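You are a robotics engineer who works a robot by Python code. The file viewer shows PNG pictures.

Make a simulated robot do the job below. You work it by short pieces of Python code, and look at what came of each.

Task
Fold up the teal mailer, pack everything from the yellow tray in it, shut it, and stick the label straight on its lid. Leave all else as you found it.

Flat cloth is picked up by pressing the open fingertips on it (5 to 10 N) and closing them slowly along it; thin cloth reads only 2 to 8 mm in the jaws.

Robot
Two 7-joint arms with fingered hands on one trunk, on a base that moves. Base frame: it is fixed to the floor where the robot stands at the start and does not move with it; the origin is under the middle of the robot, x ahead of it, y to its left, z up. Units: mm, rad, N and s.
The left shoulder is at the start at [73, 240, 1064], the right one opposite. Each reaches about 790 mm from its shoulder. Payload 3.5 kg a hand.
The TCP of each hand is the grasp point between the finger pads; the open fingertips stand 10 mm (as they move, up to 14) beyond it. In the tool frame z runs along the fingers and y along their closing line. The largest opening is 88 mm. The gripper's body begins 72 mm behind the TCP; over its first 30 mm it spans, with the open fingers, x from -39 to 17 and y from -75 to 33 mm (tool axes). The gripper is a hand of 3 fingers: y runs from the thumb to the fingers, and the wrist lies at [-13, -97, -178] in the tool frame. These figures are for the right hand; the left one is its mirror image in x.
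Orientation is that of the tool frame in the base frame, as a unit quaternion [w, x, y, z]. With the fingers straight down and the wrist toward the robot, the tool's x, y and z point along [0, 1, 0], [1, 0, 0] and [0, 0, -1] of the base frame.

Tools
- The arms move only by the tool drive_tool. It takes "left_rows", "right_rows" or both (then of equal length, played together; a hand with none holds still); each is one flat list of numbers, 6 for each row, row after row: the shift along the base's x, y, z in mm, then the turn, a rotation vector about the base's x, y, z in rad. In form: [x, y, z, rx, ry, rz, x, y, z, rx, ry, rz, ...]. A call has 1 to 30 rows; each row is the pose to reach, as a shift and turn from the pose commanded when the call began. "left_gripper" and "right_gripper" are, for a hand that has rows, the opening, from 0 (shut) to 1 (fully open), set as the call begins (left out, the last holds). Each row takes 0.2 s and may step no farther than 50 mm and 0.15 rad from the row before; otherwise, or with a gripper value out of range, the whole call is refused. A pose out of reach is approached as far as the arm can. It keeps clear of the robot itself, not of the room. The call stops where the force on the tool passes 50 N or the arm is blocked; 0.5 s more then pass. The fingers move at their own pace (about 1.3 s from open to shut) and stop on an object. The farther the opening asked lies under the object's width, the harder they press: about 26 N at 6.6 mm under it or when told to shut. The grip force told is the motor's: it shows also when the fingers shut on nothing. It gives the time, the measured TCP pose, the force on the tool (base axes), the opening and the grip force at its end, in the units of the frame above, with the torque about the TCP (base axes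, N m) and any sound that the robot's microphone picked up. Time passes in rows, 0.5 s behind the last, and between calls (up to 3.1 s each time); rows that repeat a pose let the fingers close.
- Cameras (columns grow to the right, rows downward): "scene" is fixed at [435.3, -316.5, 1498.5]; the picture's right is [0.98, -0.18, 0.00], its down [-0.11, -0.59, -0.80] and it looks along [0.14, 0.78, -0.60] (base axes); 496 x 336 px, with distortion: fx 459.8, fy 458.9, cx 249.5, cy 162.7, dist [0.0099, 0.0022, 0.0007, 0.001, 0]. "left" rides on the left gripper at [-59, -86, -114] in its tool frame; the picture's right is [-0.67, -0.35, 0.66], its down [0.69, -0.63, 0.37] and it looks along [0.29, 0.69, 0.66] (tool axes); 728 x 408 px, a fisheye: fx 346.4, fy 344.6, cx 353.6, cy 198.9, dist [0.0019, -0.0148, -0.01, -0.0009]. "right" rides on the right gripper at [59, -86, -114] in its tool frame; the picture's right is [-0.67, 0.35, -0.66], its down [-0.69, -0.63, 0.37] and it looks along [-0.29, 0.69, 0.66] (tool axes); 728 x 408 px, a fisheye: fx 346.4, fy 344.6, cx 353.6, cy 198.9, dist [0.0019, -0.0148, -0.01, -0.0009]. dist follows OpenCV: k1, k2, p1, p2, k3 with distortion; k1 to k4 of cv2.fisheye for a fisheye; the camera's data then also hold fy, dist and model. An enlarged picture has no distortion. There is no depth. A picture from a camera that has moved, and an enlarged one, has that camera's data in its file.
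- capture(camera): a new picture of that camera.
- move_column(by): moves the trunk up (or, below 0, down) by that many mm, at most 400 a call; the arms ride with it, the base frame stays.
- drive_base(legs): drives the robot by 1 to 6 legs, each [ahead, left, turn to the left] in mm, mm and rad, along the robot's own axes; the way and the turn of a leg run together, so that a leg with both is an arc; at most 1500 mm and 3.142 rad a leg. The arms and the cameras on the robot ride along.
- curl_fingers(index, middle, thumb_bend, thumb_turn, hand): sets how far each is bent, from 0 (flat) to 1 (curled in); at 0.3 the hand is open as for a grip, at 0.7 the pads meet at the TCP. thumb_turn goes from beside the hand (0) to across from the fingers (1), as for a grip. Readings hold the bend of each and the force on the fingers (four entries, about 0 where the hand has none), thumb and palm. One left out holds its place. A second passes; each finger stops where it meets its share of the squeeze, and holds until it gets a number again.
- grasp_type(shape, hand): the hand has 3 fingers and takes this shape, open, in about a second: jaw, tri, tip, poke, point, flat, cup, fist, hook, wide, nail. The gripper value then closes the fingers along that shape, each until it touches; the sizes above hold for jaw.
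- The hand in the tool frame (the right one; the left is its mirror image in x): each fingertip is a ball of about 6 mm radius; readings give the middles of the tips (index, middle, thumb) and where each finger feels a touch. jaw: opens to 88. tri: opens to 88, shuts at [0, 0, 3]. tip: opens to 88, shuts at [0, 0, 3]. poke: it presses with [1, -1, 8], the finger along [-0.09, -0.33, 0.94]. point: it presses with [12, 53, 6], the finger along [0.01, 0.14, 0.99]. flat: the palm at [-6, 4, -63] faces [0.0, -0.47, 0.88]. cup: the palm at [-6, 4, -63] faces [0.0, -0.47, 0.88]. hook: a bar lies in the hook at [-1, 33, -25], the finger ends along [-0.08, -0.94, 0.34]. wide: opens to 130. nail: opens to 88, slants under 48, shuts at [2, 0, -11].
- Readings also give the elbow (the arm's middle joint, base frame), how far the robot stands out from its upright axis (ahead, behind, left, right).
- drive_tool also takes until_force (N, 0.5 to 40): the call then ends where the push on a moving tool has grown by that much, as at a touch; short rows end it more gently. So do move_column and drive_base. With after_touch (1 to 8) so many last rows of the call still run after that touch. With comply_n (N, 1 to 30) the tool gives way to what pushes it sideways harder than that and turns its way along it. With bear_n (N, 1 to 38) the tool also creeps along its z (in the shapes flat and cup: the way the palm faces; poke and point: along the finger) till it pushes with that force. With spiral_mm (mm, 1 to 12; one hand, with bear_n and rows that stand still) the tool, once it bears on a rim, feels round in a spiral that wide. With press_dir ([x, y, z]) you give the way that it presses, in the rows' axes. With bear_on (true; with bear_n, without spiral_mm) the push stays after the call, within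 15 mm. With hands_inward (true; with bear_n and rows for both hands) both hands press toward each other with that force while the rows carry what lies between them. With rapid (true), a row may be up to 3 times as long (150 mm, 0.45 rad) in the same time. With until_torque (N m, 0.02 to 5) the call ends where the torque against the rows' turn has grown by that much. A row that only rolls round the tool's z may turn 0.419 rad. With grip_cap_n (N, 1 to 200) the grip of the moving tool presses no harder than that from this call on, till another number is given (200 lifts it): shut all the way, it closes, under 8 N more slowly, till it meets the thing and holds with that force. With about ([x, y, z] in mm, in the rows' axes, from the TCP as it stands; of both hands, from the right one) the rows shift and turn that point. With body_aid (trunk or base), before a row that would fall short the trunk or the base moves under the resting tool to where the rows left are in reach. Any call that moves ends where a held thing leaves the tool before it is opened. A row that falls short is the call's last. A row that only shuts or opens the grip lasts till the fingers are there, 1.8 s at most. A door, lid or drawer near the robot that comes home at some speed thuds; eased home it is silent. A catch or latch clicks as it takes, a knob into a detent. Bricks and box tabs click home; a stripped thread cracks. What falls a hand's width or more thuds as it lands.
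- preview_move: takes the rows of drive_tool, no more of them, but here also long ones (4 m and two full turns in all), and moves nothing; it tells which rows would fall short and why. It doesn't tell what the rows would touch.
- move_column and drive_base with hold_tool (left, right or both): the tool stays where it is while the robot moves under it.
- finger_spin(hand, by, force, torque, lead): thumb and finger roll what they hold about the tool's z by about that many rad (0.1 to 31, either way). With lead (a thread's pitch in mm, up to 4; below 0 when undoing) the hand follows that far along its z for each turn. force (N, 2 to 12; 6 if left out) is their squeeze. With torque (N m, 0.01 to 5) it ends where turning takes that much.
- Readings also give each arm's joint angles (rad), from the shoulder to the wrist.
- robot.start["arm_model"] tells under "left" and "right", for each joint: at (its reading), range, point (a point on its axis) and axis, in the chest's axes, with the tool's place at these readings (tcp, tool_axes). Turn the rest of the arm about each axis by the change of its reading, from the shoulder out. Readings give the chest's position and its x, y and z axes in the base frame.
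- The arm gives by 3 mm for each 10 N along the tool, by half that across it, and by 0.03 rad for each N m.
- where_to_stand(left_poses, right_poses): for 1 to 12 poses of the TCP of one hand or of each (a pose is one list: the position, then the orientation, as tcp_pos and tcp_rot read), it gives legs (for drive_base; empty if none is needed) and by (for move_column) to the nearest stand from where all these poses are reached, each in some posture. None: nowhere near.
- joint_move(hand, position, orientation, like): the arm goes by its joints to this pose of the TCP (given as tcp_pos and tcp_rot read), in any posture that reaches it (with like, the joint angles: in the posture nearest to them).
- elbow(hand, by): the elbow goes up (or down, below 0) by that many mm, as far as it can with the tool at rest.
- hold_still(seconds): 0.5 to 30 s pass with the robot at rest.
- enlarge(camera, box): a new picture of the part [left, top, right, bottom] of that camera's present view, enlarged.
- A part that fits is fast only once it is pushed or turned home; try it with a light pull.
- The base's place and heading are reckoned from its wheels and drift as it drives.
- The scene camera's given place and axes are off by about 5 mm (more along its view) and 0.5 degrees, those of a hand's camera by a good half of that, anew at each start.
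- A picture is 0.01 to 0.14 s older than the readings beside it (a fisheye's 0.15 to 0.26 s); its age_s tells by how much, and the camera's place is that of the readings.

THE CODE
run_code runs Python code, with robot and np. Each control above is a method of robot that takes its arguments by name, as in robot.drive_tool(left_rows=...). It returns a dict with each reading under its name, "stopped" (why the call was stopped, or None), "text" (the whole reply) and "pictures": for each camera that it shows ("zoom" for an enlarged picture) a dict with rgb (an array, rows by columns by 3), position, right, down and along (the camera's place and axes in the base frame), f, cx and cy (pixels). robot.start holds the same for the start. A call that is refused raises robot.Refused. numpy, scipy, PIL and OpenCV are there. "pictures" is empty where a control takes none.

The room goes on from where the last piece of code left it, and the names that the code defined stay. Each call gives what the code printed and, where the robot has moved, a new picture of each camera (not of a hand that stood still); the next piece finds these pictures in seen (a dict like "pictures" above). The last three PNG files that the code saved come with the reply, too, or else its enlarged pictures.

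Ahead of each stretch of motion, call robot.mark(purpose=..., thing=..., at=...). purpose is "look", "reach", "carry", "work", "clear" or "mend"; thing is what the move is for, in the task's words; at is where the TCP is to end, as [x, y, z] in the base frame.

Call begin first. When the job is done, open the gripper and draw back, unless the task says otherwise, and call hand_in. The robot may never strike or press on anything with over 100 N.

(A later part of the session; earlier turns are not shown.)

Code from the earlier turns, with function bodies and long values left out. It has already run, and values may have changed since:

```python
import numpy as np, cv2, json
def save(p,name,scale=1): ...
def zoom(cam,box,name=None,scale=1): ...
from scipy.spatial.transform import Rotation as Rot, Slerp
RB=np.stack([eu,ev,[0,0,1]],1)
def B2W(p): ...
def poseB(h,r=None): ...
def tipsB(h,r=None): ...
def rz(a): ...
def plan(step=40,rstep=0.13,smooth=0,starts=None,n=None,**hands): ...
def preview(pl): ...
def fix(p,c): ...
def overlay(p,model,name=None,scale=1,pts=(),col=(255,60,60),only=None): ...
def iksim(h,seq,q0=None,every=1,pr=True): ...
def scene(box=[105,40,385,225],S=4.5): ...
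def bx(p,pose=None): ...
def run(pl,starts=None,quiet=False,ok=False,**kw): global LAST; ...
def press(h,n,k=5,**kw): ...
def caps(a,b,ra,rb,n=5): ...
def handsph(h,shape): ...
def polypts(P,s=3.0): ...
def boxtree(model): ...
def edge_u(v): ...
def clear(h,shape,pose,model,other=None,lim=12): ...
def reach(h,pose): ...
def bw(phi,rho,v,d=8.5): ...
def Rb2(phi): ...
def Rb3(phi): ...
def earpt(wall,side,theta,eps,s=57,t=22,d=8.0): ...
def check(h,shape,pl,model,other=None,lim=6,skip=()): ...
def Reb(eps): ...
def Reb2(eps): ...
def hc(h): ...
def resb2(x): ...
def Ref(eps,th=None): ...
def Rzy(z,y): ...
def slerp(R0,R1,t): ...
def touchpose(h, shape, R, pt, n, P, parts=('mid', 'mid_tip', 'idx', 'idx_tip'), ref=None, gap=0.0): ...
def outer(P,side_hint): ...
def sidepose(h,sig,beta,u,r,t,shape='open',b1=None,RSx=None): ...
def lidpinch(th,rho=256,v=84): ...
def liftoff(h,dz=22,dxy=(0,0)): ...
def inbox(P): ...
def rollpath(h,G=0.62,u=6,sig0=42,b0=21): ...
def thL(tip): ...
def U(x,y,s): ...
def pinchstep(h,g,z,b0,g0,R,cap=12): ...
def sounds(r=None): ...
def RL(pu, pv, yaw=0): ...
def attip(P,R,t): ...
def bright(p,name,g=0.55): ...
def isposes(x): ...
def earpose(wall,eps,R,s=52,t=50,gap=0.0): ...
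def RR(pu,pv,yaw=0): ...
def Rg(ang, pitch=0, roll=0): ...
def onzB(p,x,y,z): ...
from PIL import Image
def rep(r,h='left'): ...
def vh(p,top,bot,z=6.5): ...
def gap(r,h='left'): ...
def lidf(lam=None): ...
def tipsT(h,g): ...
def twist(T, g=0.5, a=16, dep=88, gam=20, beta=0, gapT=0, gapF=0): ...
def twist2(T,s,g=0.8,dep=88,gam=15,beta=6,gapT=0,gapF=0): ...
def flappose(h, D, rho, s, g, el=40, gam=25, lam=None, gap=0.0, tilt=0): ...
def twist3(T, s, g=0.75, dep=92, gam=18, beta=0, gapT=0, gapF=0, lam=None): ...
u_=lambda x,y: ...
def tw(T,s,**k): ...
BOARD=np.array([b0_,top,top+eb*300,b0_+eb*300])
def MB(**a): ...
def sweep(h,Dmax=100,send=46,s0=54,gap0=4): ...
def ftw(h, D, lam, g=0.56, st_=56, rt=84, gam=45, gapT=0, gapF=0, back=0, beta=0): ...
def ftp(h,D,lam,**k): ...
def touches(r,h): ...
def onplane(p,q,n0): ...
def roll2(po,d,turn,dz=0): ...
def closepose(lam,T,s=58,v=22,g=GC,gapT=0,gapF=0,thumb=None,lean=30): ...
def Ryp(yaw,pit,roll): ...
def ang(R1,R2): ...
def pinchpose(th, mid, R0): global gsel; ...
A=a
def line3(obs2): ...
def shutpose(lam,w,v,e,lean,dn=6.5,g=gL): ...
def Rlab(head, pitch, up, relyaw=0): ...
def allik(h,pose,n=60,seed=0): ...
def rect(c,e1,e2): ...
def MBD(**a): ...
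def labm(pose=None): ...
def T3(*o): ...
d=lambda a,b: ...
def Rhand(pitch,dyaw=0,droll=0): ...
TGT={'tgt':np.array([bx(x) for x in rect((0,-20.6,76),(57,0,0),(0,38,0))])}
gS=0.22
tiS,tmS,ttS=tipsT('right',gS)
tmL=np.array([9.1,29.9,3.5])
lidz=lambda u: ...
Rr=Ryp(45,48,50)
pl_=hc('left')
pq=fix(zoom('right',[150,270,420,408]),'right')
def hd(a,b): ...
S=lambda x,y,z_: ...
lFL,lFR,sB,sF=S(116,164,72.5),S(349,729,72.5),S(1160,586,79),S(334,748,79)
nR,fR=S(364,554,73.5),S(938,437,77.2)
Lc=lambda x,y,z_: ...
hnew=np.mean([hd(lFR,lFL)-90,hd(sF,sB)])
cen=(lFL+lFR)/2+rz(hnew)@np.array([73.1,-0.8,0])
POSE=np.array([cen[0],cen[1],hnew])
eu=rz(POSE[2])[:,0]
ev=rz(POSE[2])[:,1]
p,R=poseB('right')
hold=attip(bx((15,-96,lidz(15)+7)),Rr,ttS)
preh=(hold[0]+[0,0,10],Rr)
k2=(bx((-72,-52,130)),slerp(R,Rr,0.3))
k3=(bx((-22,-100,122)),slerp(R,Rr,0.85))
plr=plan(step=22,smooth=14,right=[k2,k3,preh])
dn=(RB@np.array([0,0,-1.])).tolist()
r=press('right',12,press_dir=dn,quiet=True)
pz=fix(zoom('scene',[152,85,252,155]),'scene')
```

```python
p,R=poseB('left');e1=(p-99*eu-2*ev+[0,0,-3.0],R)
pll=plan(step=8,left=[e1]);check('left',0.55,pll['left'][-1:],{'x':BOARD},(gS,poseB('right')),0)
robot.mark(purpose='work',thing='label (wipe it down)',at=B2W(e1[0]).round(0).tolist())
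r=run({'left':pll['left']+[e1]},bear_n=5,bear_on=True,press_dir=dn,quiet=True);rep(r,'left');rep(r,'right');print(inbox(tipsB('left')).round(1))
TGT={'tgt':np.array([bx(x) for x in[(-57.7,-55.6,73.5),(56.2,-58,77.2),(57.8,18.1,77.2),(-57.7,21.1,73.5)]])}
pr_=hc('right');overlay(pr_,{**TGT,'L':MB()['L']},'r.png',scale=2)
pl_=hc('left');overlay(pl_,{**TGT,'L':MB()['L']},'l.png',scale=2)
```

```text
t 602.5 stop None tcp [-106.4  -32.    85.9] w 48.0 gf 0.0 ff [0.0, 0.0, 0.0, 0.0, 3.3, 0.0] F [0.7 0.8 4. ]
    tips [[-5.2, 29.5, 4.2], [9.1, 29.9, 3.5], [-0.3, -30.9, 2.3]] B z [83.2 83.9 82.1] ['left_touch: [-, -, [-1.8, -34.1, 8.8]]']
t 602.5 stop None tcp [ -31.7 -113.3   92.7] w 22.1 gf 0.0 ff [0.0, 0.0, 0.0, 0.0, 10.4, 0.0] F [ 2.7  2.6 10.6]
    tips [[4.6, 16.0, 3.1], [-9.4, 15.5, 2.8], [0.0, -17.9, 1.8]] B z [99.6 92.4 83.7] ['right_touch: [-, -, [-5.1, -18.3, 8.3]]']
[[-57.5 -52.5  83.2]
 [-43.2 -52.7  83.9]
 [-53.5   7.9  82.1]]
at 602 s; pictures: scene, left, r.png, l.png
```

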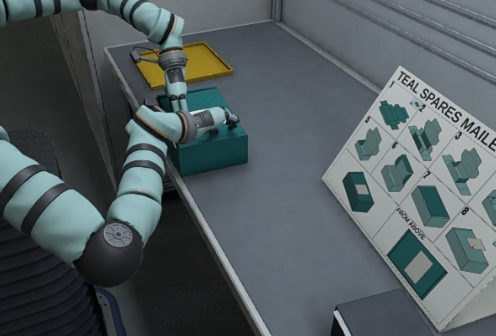

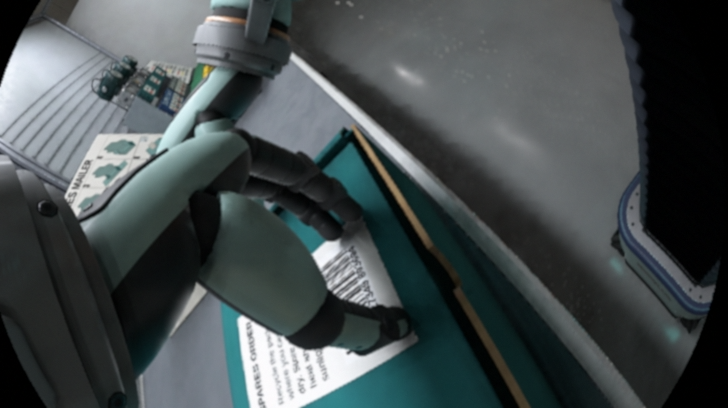

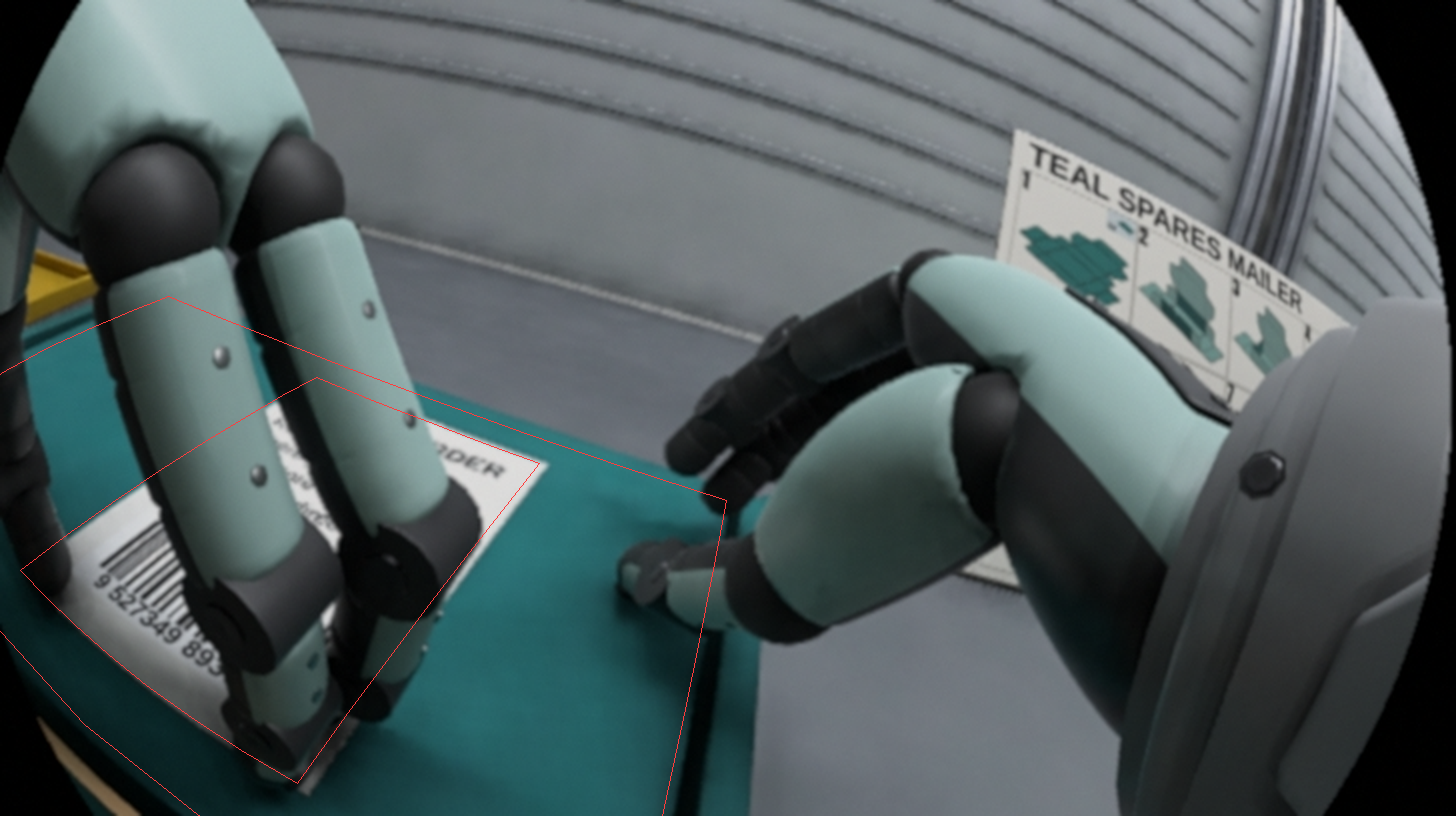

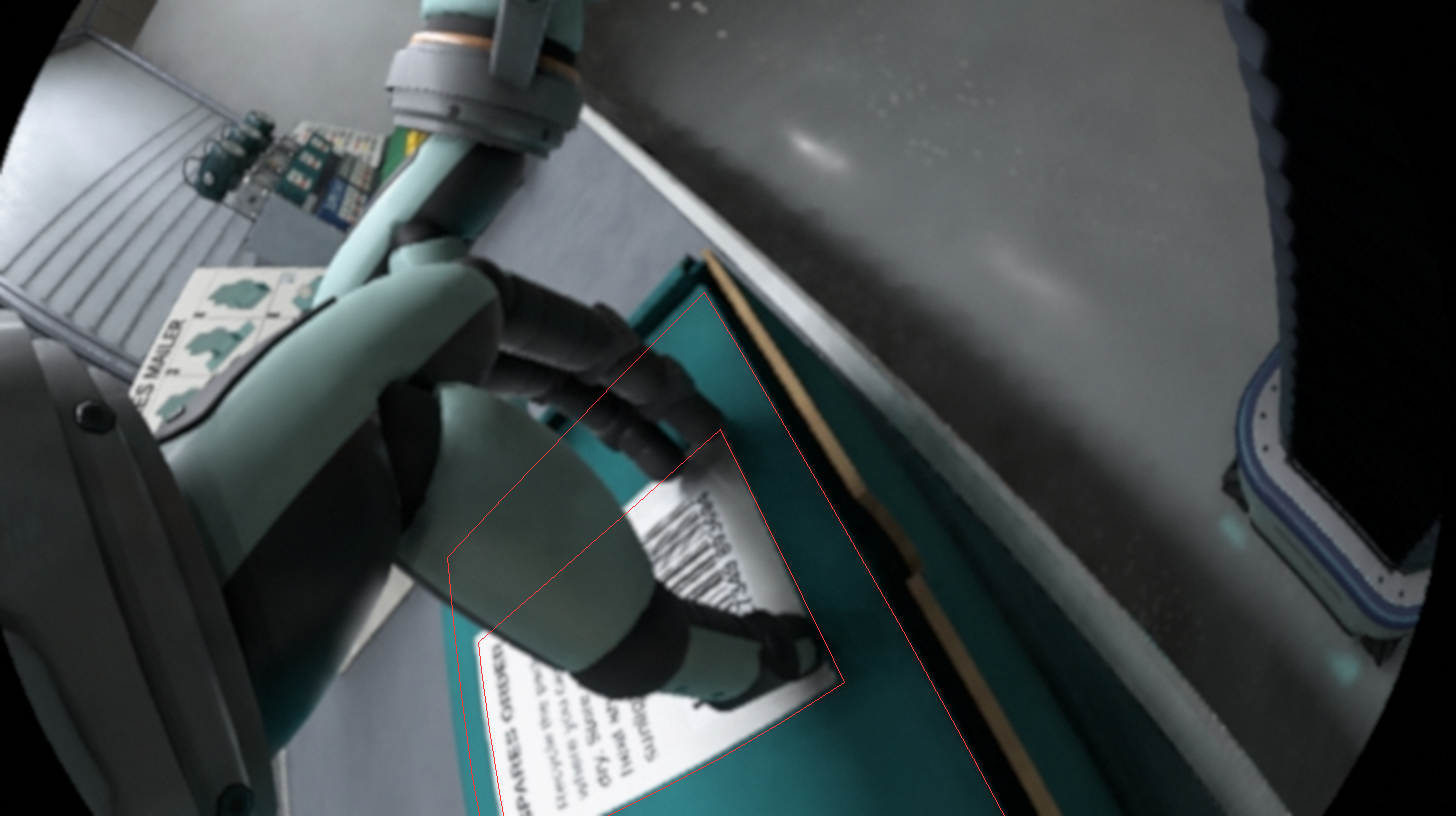

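```python
p,R=poseB('left');Rwipe=Rot.from_rotvec(eu*np.radians(5.5)).as_matrix()@R
z0=tipsB('left')[1][2]-1.8-lidz(-43.2);print(z0)
W_=[attip(bx((u_0,v_,lidz(u_0)+z0)),Rwipe,tmL) for u_0,v_ in((-49,-46),(50,-47),(50,-20),(-50,-18))]
pll=plan(step=8,rstep=0.05,smooth=4,left=W_);print(len(pll['left']));check('left',0.55,pll['left'][::3],{'x':BOARD},(gS,poseB('right')),-3)
i_=int(np.argmin([np.linalg.norm(x[0]-W_[1][0]) for x in pll['left']]))
robot.mark(purpose='work',thing='label (wipe it down)',at=B2W(W_[-1][0]).round(0).tolist())
r=run({'left':pll['left'][:i_+1]},bear_n=6,bear_on=True,press_dir=dn,quiet=True);rep(r,'left');print(inbox(tipsB('left')).round(1))
off=poseB('left')[0][2]-pll['left'][i_][0][2]
r=run({'left':[(x[0]+[0,0,off],x[1]) for x in pll['left'][i_+1:]]+[(W_[-1][0]+[0,0,off],W_[-1][1])]},bear_n=6,bear_on=True,press_dir=dn,quiet=True);rep(r,'left');rep(r,'right');print(inbox(tipsB('left')).round(1))
pr_=hc('right');overlay(pr_,{**TGT,'L':MB()['L']},'r.png',scale=2)
pl_=hc('left');overlay(pl_,{**TGT,'L':MB()['L']},'l.png',scale=2)
```

```text
8.848746127600563
30
t 605.8 stop None tcp [-16.2 -34.3  88.7] w 48.7 gf 0.1 ff [0.0, 5.6, 0.0, 0.1, 0.0, 0.0] F [-2.2  0.1  5.6]
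    tips [[-5.2, 29.5, 4.2], [9.3, 31.6, 3.7], [-0.6, -31.9, 3.2]] B z [83.3 83.7 86.8] ['left_touch: [-, [12.8, 30.7, 10.0], -]']
[[ 32.5 -47.9  83.3]
 [ 47.  -49.9  83.7]
 [ 36.5  13.4  86.8]]
t 609.7 stop None tcp [-110.4    4.3   86.2] w 48.0 gf 0.1 ff [0.0, 7.5, 0.0, 0.1, 0.1, 0.0] F [ 1.5 -1.   7.8]
    tips [[-4.7, 29.8, 2.8], [9.5, 30.3, 2.7], [-0.6, -31.9, 3.2]] B z [82.1 82.3 84.3] ['left_touch: [-, [10.9, 29.8, 9.7], -]']
t 609.7 stop None tcp [ -32.1 -113.5   91.9] w 22.1 gf 0.1 ff [0.0, 0.0, 0.0, 0.0, 11.5, 0.0] F [ 0.7  0.4 10.8]
    tips [[4.6, 16.0, 3.1], [-9.4, 15.5, 2.8], [0.9, -16.1, 1.5]] B z [98.8 91.6 84.4] ['right_touch: [-, -, [-3.7, -17.0, 9.1]]']
[[-63.4 -16.7  82.1]
 [-49.2 -16.9  82.3]
 [-60.6  45.   84.3]]
at 610 s; pictures: scene, left, r.png, l.png
```

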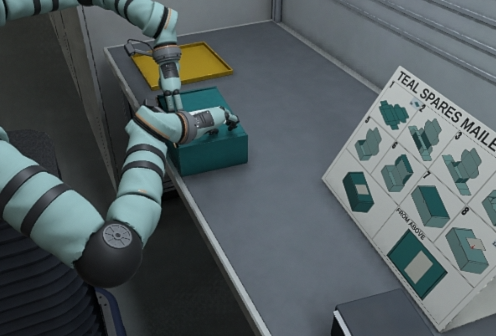

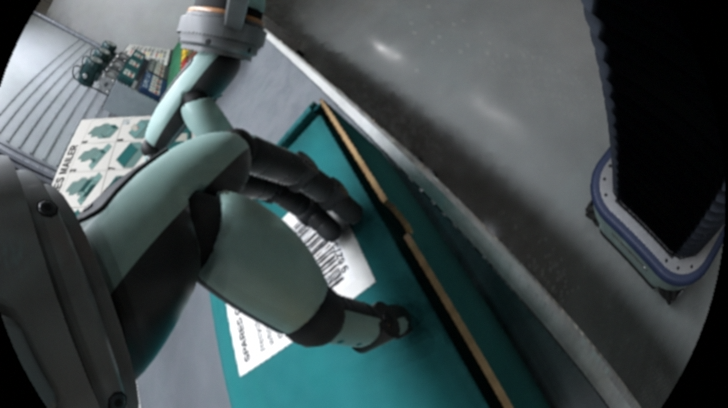

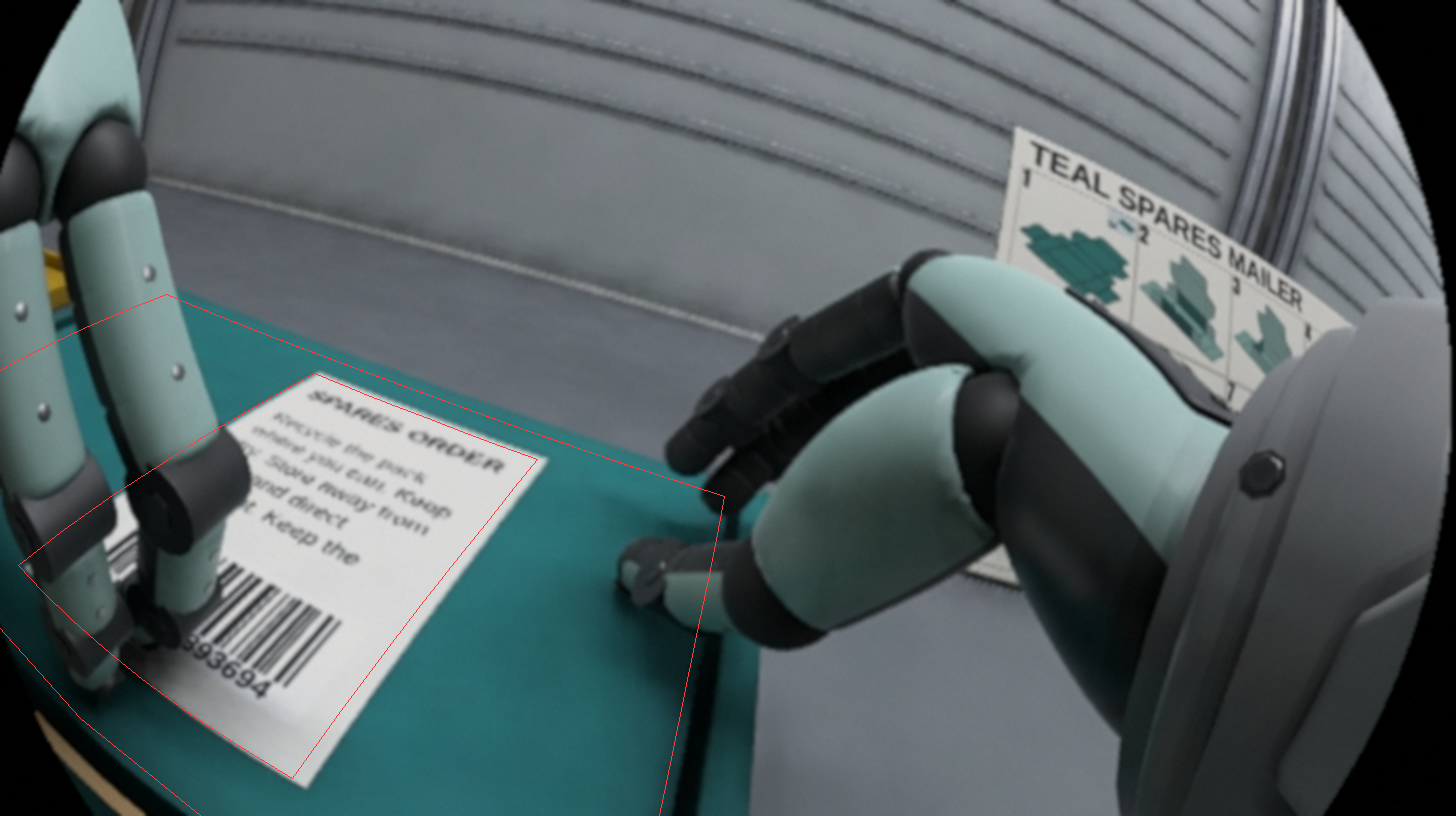

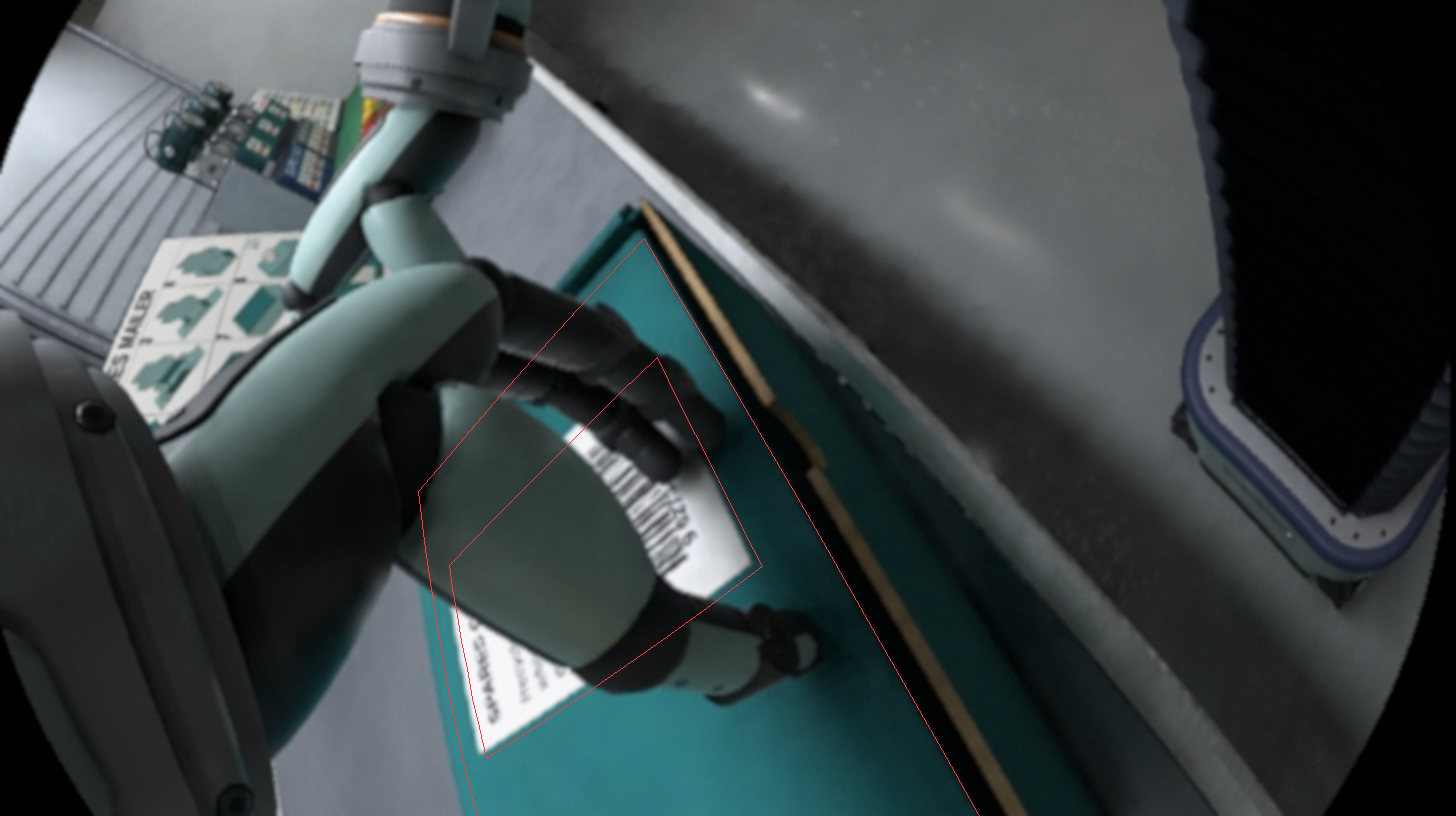

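```python
p,R=poseB('left');e2=(p-31*ev,R)
robot.mark(purpose='work',thing='label (press its near right corner)',at=B2W(e2[0]).round(0).tolist())
r=run({'left':plan(step=8,left=[e2])['left']+[e2]},bear_n=8,press_dir=dn,quiet=True);rep(r,'left');print(inbox(tipsB('left')).round(1))
pL,RL=poseB('left');pR,RR=poseB('right')
endL=(np.array([-135,150,205.]),rz(35)@RL);endR=(np.array([-105,-235,175.]),rz(-15)@RR)
pl=plan(step=28,smooth=20,left=[(pL+[0,5,35],RL),endL],right=[(pR+[-5,-8,30],RR),endR]);preview(pl)
for h in pl: check(h,1.0,pl[h][2:],MBD(),None,8)
print([reach(h,pl[h][-1]) for h in pl]);iksim('left',pl['left'],every=4)
```

```text
t 611.0 stop None tcp [-115.2  -25.7   85.2] w 47.5 gf 0.0 ff [0.1, 8.4, 0.0, 0.1, 0.0, 0.0] F [-1.2  3.7  8.2]
    tips [[-4.7, 29.8, 2.8], [8.7, 29.1, 3.0], [-0.6, -31.9, 3.2]] B z [81.1 81.1 83.3] ['left_touch: [-, [11.1, 27.5, 8.5], -]']
[[-66.1 -46.9  81.1]
 [-52.7 -46.   81.1]
 [-63.1  14.8  83.3]]
8 rows: right hand would fall short: row 8 (row 8: joint 4 at its end (1 is at the shoulder); short by 20.0 mm and 0.035 rad; another posture of the arm reaches the last pose; with body_aid the robot looks for a place from which the rows are in reach)
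left fingertips at the last pose, as now bent (base frame): [[387.0, 731.0, 1060.0], [397.0, 742.0, 1060.0], [348.0, 778.0, 1063.0]]
right fingertips at the last pose, as now bent (base frame): [[501.0, 390.0, 1041.0], [501.0, 378.0, 1033.0], [474.0, 393.0, 1025.0]]
[359, 234]
0 q [ 1.57  0.75 -1.28  1.71  2.1  -1.13 -0.11] err 0.0 0.0 elbow [-210.  334.  306.] wrist [-100.   69.  294.]
4 q [ 1.61  1.13 -1.25  2.01  2.05 -1.1   0.23] err 0.0 0.0 elbow [-264.  424.  353.] wrist [-141.  164.  350.]
7 q [ 1.64  1.41 -1.23  2.14  2.08 -1.13  0.41] err 0.0 0.0 elbow [-326.  475.  381.] wrist [-173.  232.  387.]
at 611 s; pictures: scene, right, left
```

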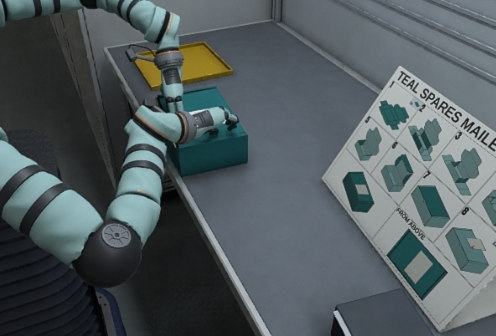

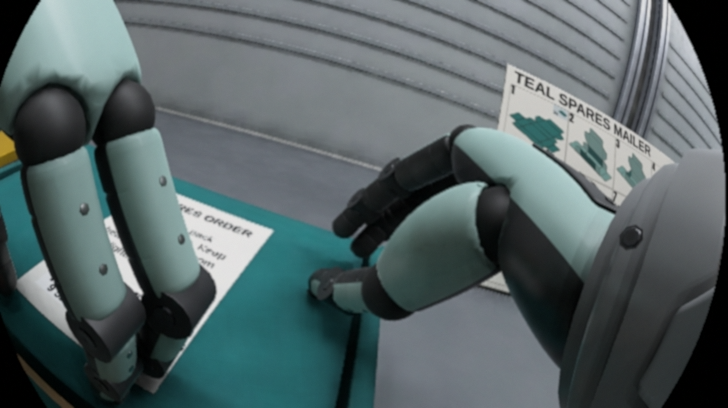

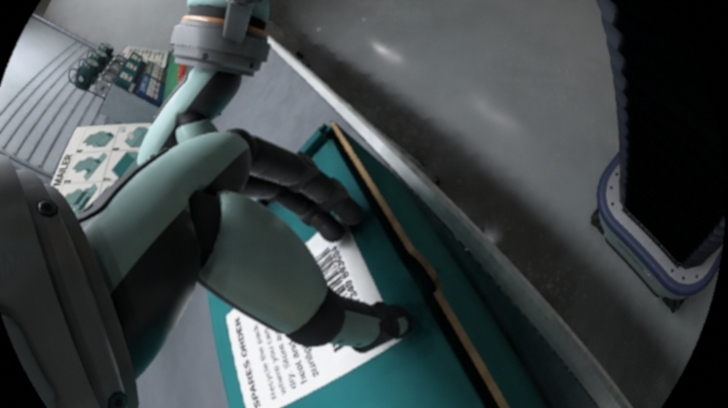

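```python
endR=(np.array([-45,-275,170.]),RR)
pl=plan(step=26,smooth=20,left=[(pL+[0,5,35],RL),endL],right=[(pR+[-3,-8,30],RR),endR]);preview(pl)
for h in pl: check(h,1.0,pl[h][1:],MBD(),None,8)
robot.mark(purpose='clear',thing='teal mailer',at=B2W(endL[0]).round(0).tolist())
r=run({h:pl[h][:1] for h in pl},quiet=True)
r=run({h:pl[h][1:] for h in pl},left_gripper=1.0,right_gripper=1.0,grip_cap_n=200)
ps=scene();save(ps,'s.png')
pl_=hc('left');save(pl_,'l.png',2)
pr_=hc('right');save(pr_,'r.png',2)
```

```text
9 rows: every row is in reach
left fingertips at the last pose, as now bent (base frame): [[387.0, 731.0, 1060.0], [397.0, 742.0, 1060.0], [348.0, 778.0, 1063.0]]
right fingertips at the last pose, as now bent (base frame): [[568.0, 368.0, 1036.0], [571.0, 357.0, 1028.0], [541.0, 364.0, 1020.0]]
t 614.5 stopped None []
left tcp [-135.3  148.5  205.7] y [ 0.53 -0.85 -0.04] z [-0.01  0.03 -1.  ] F [ 0.1 -0.2  0.1] w 83.1 ff [0.0, 0.1, 0.1, 0.1, 0.0, 0.0]
   tips [[-113.5, 104.4, 201.7], [-100.5, 111.1, 199.9], [-161.3, 190.8, 206.3]] q [1.707, 1.421, -1.293, 2.162, 2.084, -1.093, 0.422] elbow [-329.  475.  388.]
right tcp [ -44.6 -274.6  168.9] y [ 0.88 -0.21  0.43] z [ 0.48  0.47 -0.74] F [-0.5  1.  -0.4] w 86.8 ff [0.1, 0.0, 0.0, 0.0, 0.0, 0.1]
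   tips [[-2.4, -278.9, 190.1], [0.3, -290.9, 182.6], [-87.8, -264.2, 146.0]] q [0.597, 1.635, -0.609, 2.225, 0.468, -0.611, 2.089] elbow [-434. -530.  309.]
  >> ["left joints allow a turn about the tool's z of: [1.047, -2.618]", "right joints allow a turn about the tool's z of: [1.047, -5.76]"]
at 615 s; pictures: scene, right, left, s.png, l.png, r.png
```

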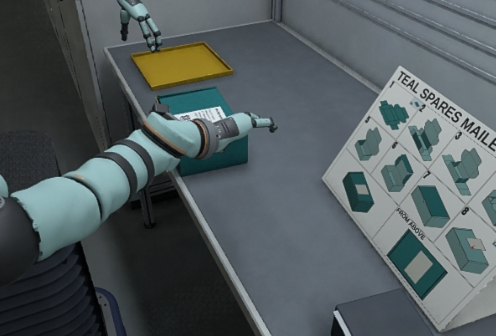

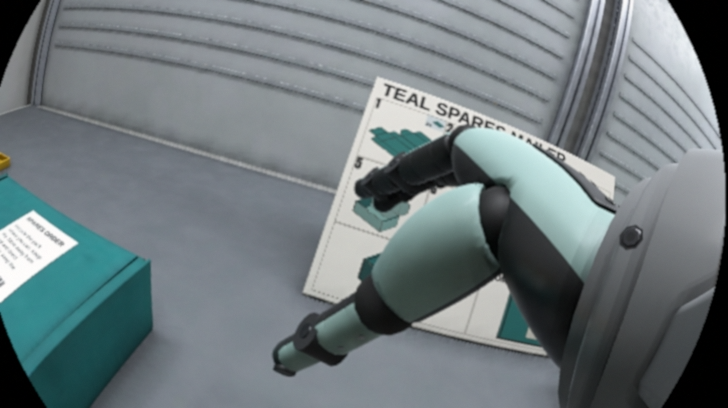

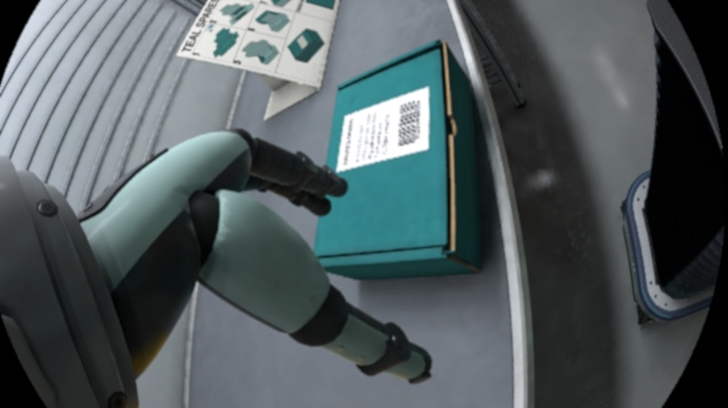

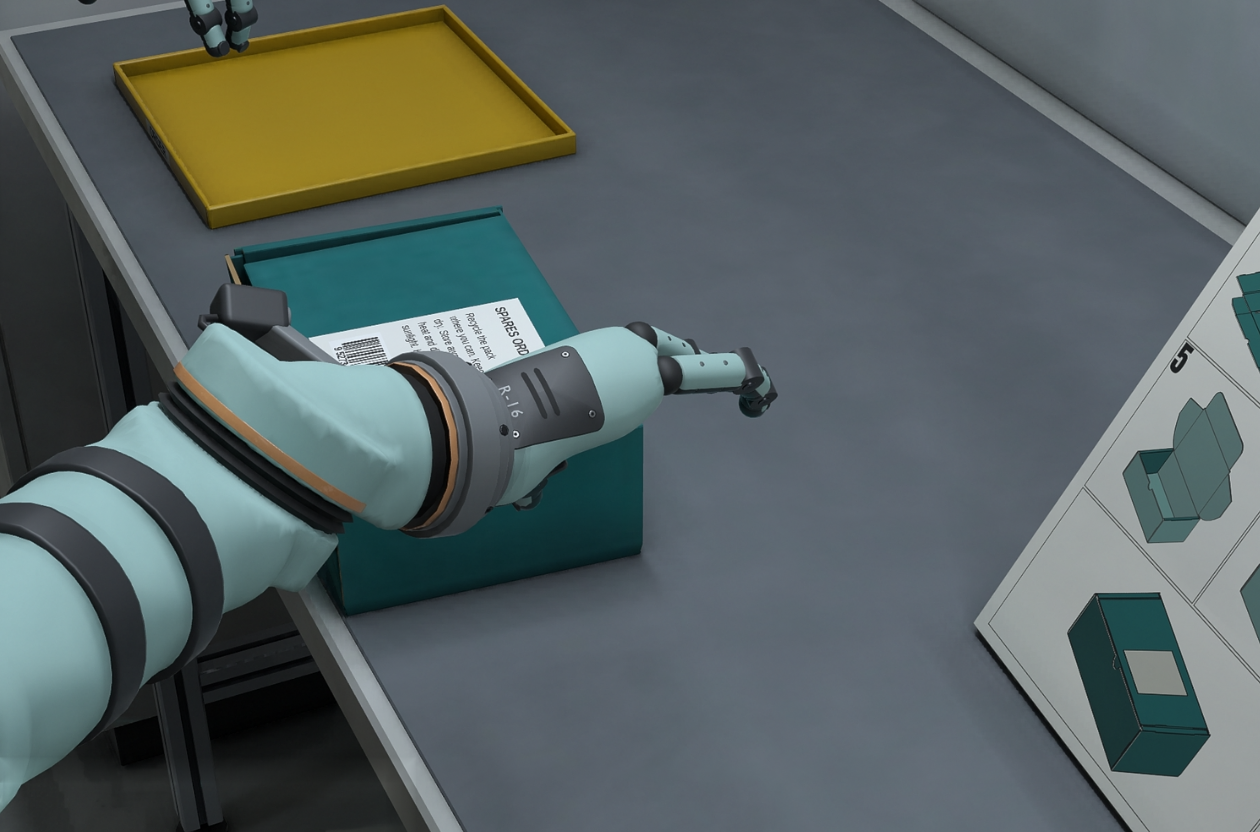

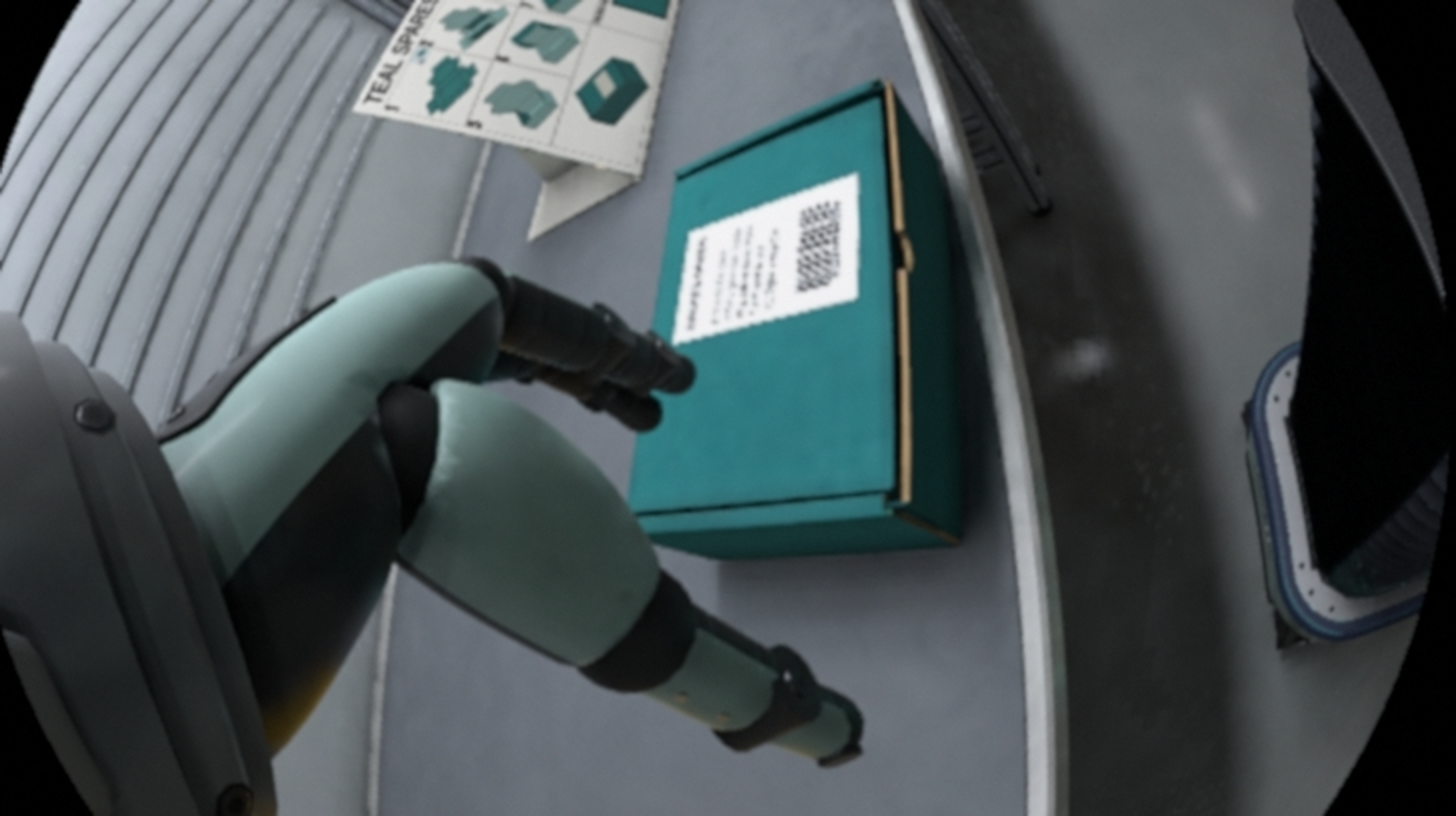

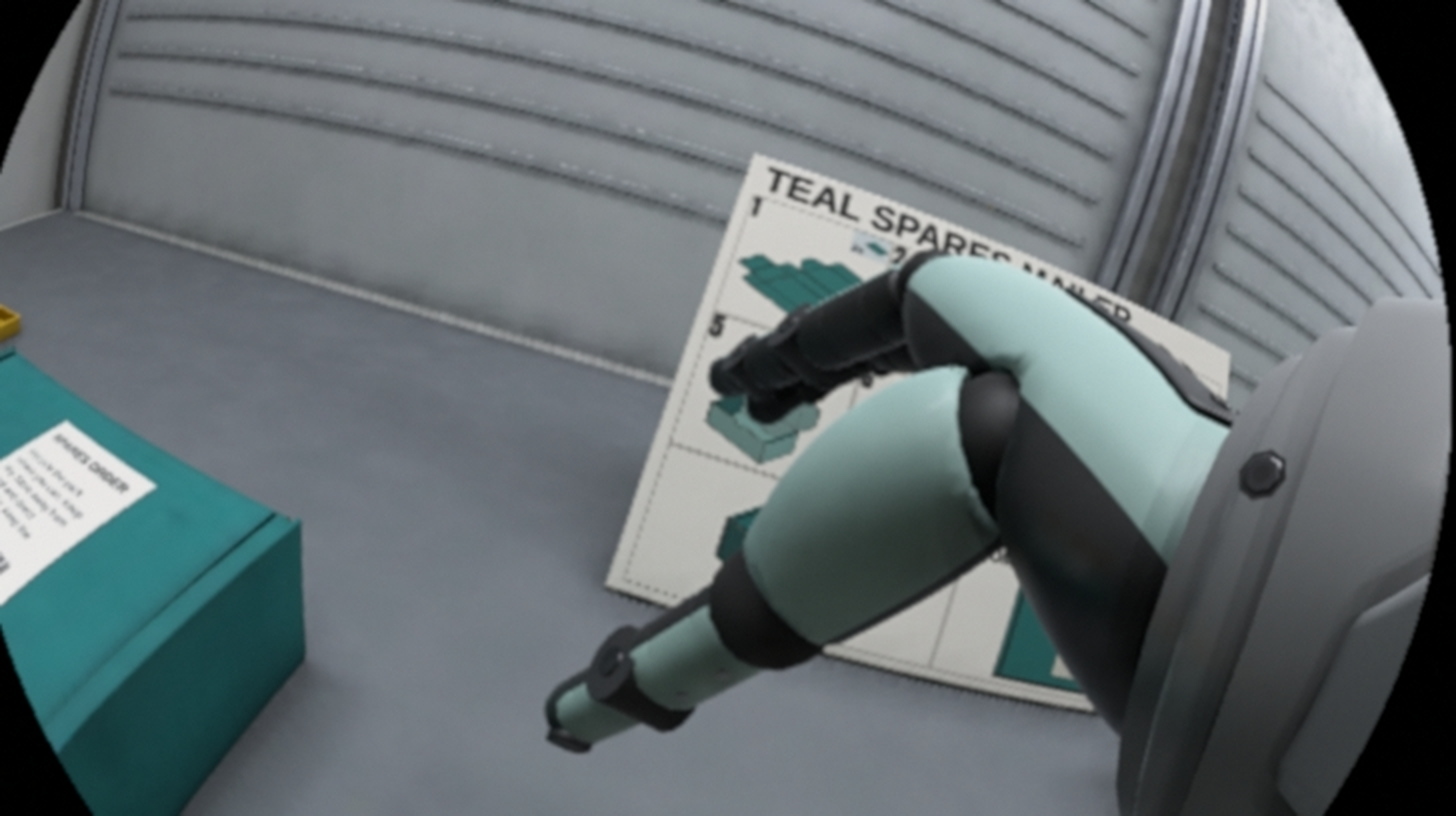

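```python
LAST=robot.hold_still(seconds=3)
pq=fix(zoom('left',[300,30,500,290]),'left');save(pq,'q.png',1.7)
pz=fix(zoom('scene',[150,80,240,130]),'scene');save(pz,'z.png',2.5)
s0=robot.start['pictures']['scene']['rgb'];s1=robot.capture(camera='scene')['pictures']['scene']['rgb']
Image.fromarray(np.hstack([np.asarray(s0),np.asarray(s1)]).astype(np.uint8)).resize((1786,605),Image.LANCZOS).save('cmp.png')
```

```text
at 618 s; pictures: scene, q.png, z.png, cmp.png
```

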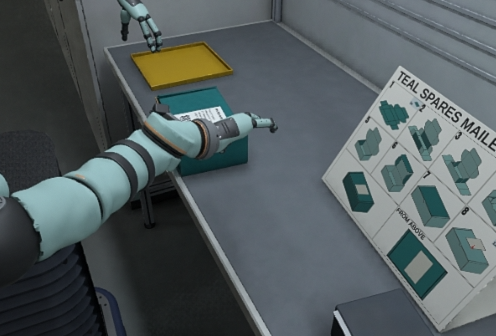

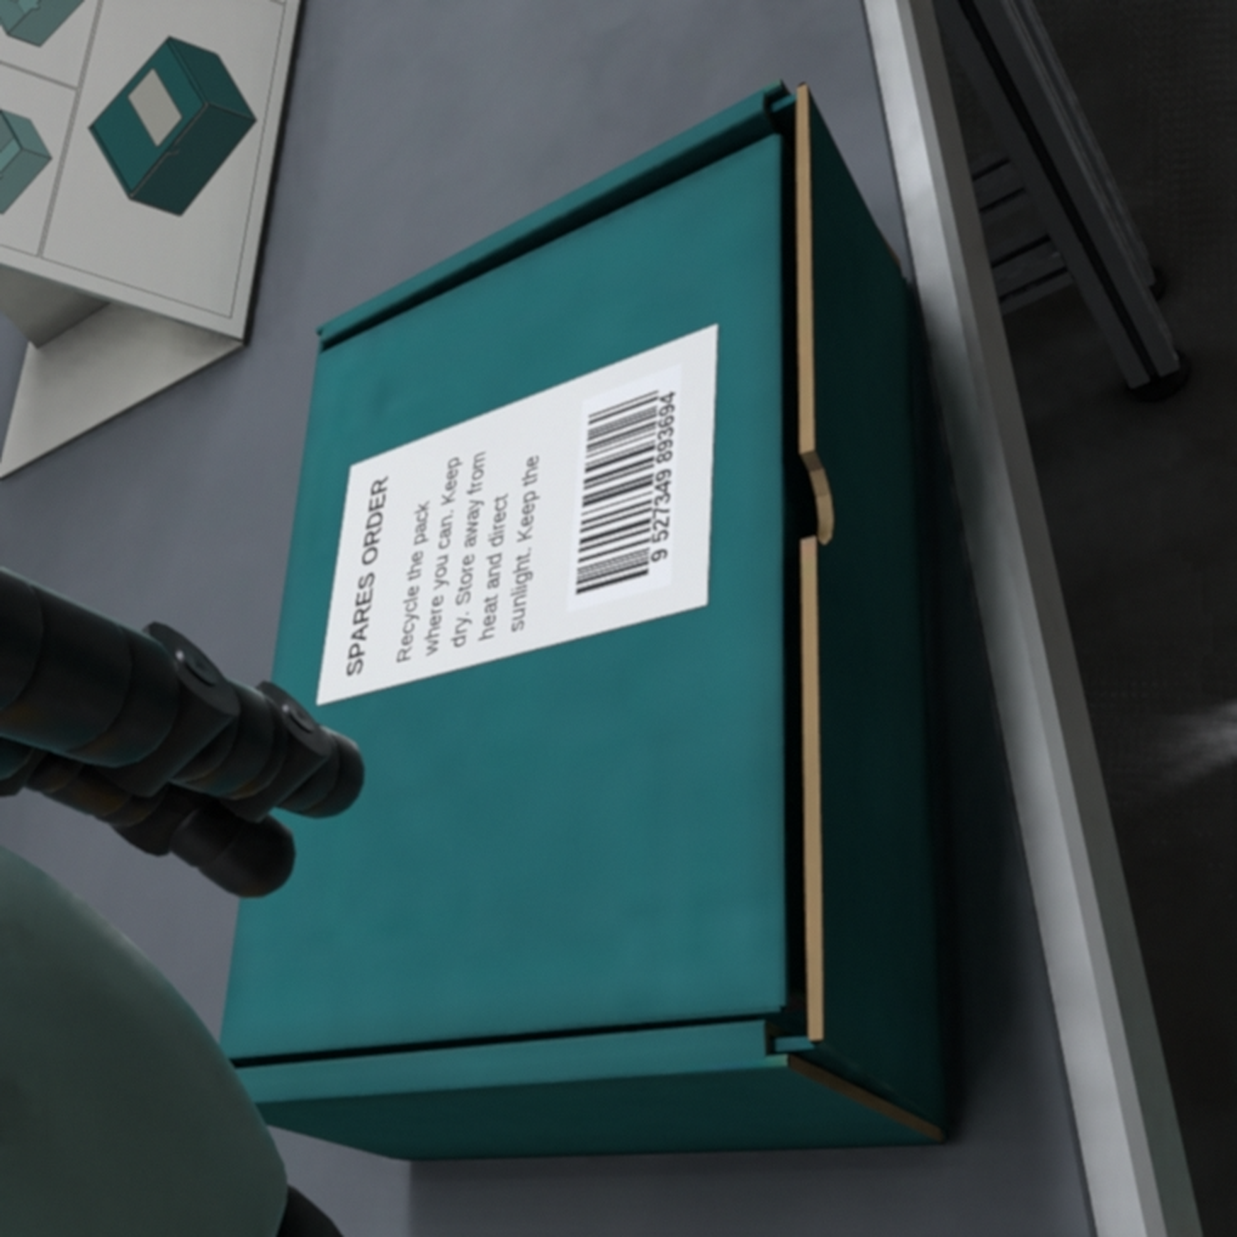

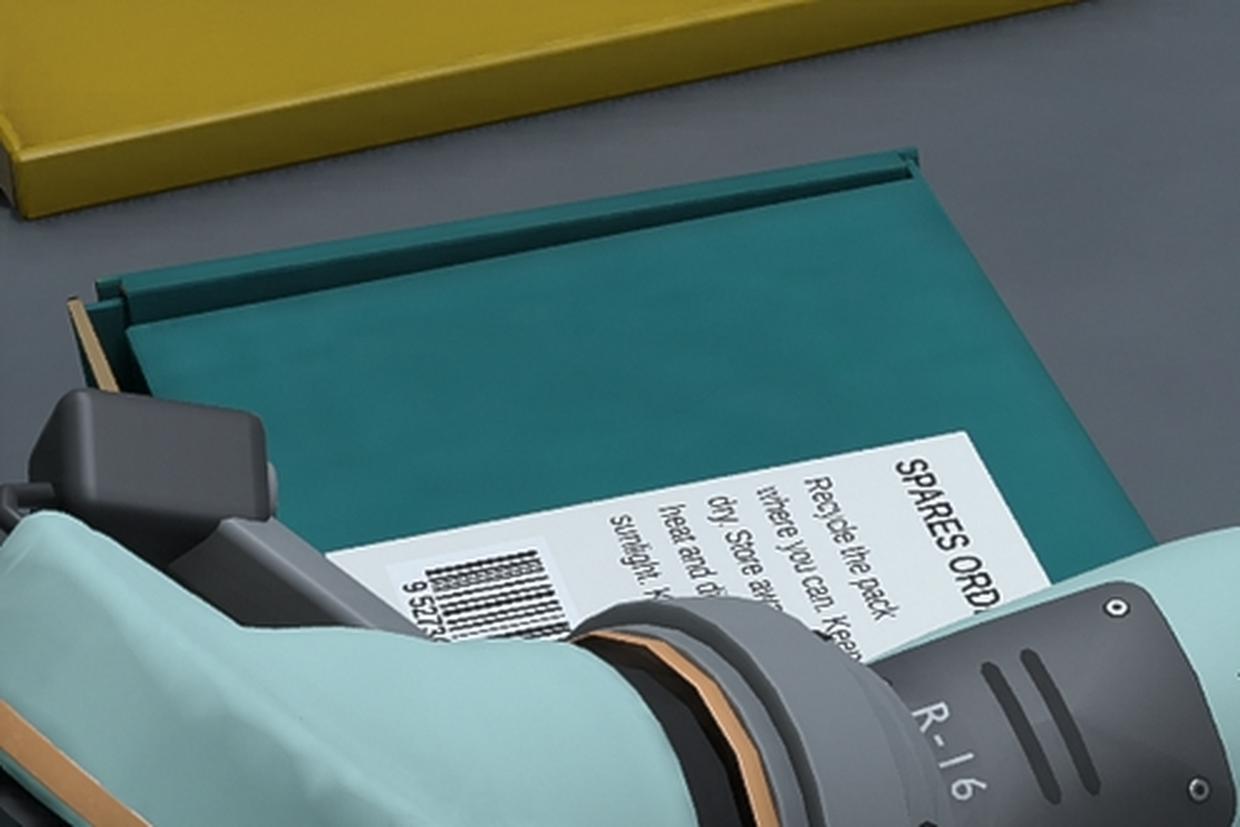

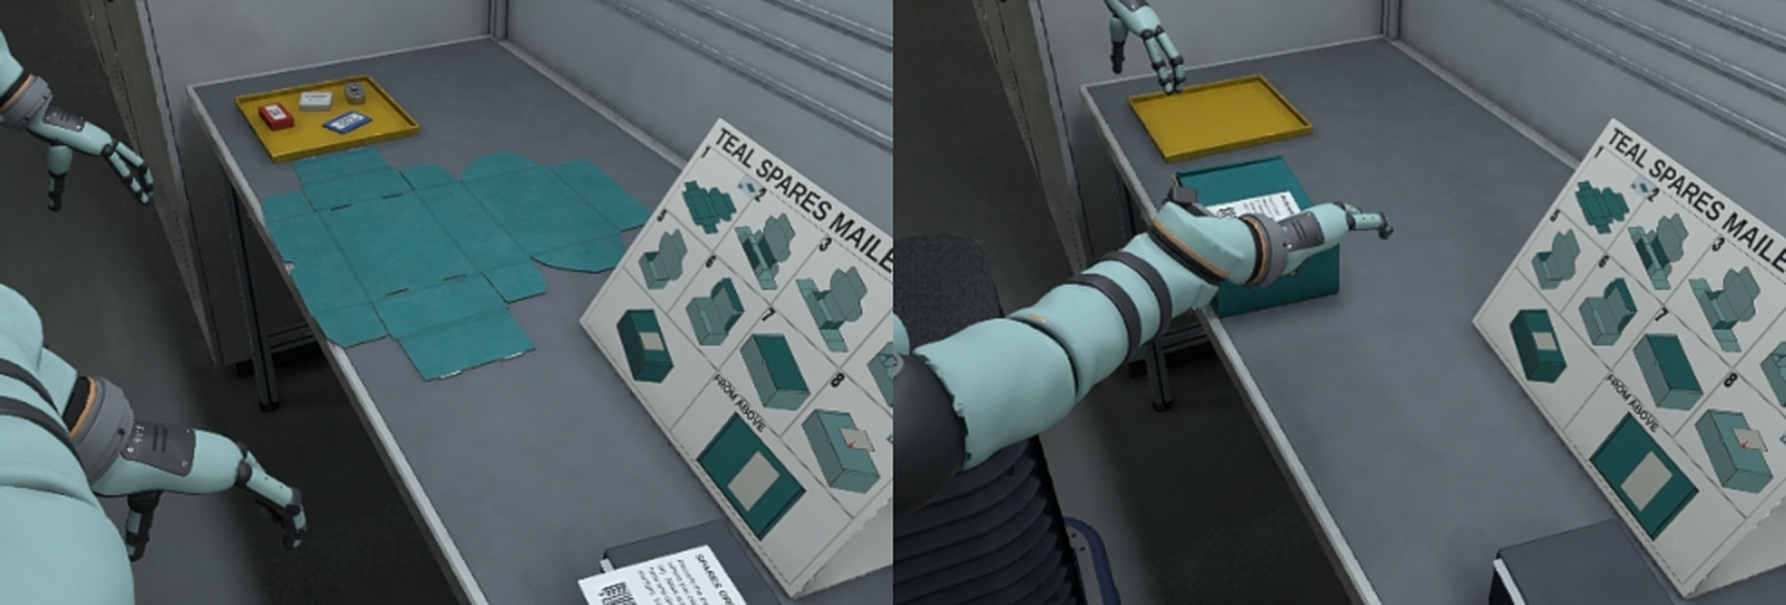

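```python
Hm=cv2.getPerspectiveTransform(np.float32([(780,135),(784,1008),(222,1056),(320,352)]),np.float32([(-73.4,-110.5),(-73.4,110.5),(76,110.5),(76,-110.5)]))
Lq=cv2.perspectiveTransform(np.float32([[(718,324),(707,604),(317,704),(351,466)]]),Hm)[0];print(Lq.round(1),Lq.mean(0))
print('long edges',hd(Lq[0],Lq[3]),hd(Lq[1],Lq[2]),'short edges',hd(Lq[0],Lq[1])-90,hd(Lq[3],Lq[2])-90)
c_=onzB(pq,*U(910,285,1.7),-3);print('front right foot',c_.round(1),'edge',edge_u(c_[1]))
```

```text
[[-57.6 -59.7]
 [-56.   17.1]
 [ 58.5  15. ]
 [ 56.9 -61.3]] [  0.4563 -22.2124]
long edges -0.81035364 -1.0151953 short edges -1.2120743 -1.1708984
front right foot [-136.5 -127.4   -3. ] edge -149.43180610806056
at 618 s; pictures: none, as the robot has not moved
```

Request:
hand_in()

```text
Handed in.
```

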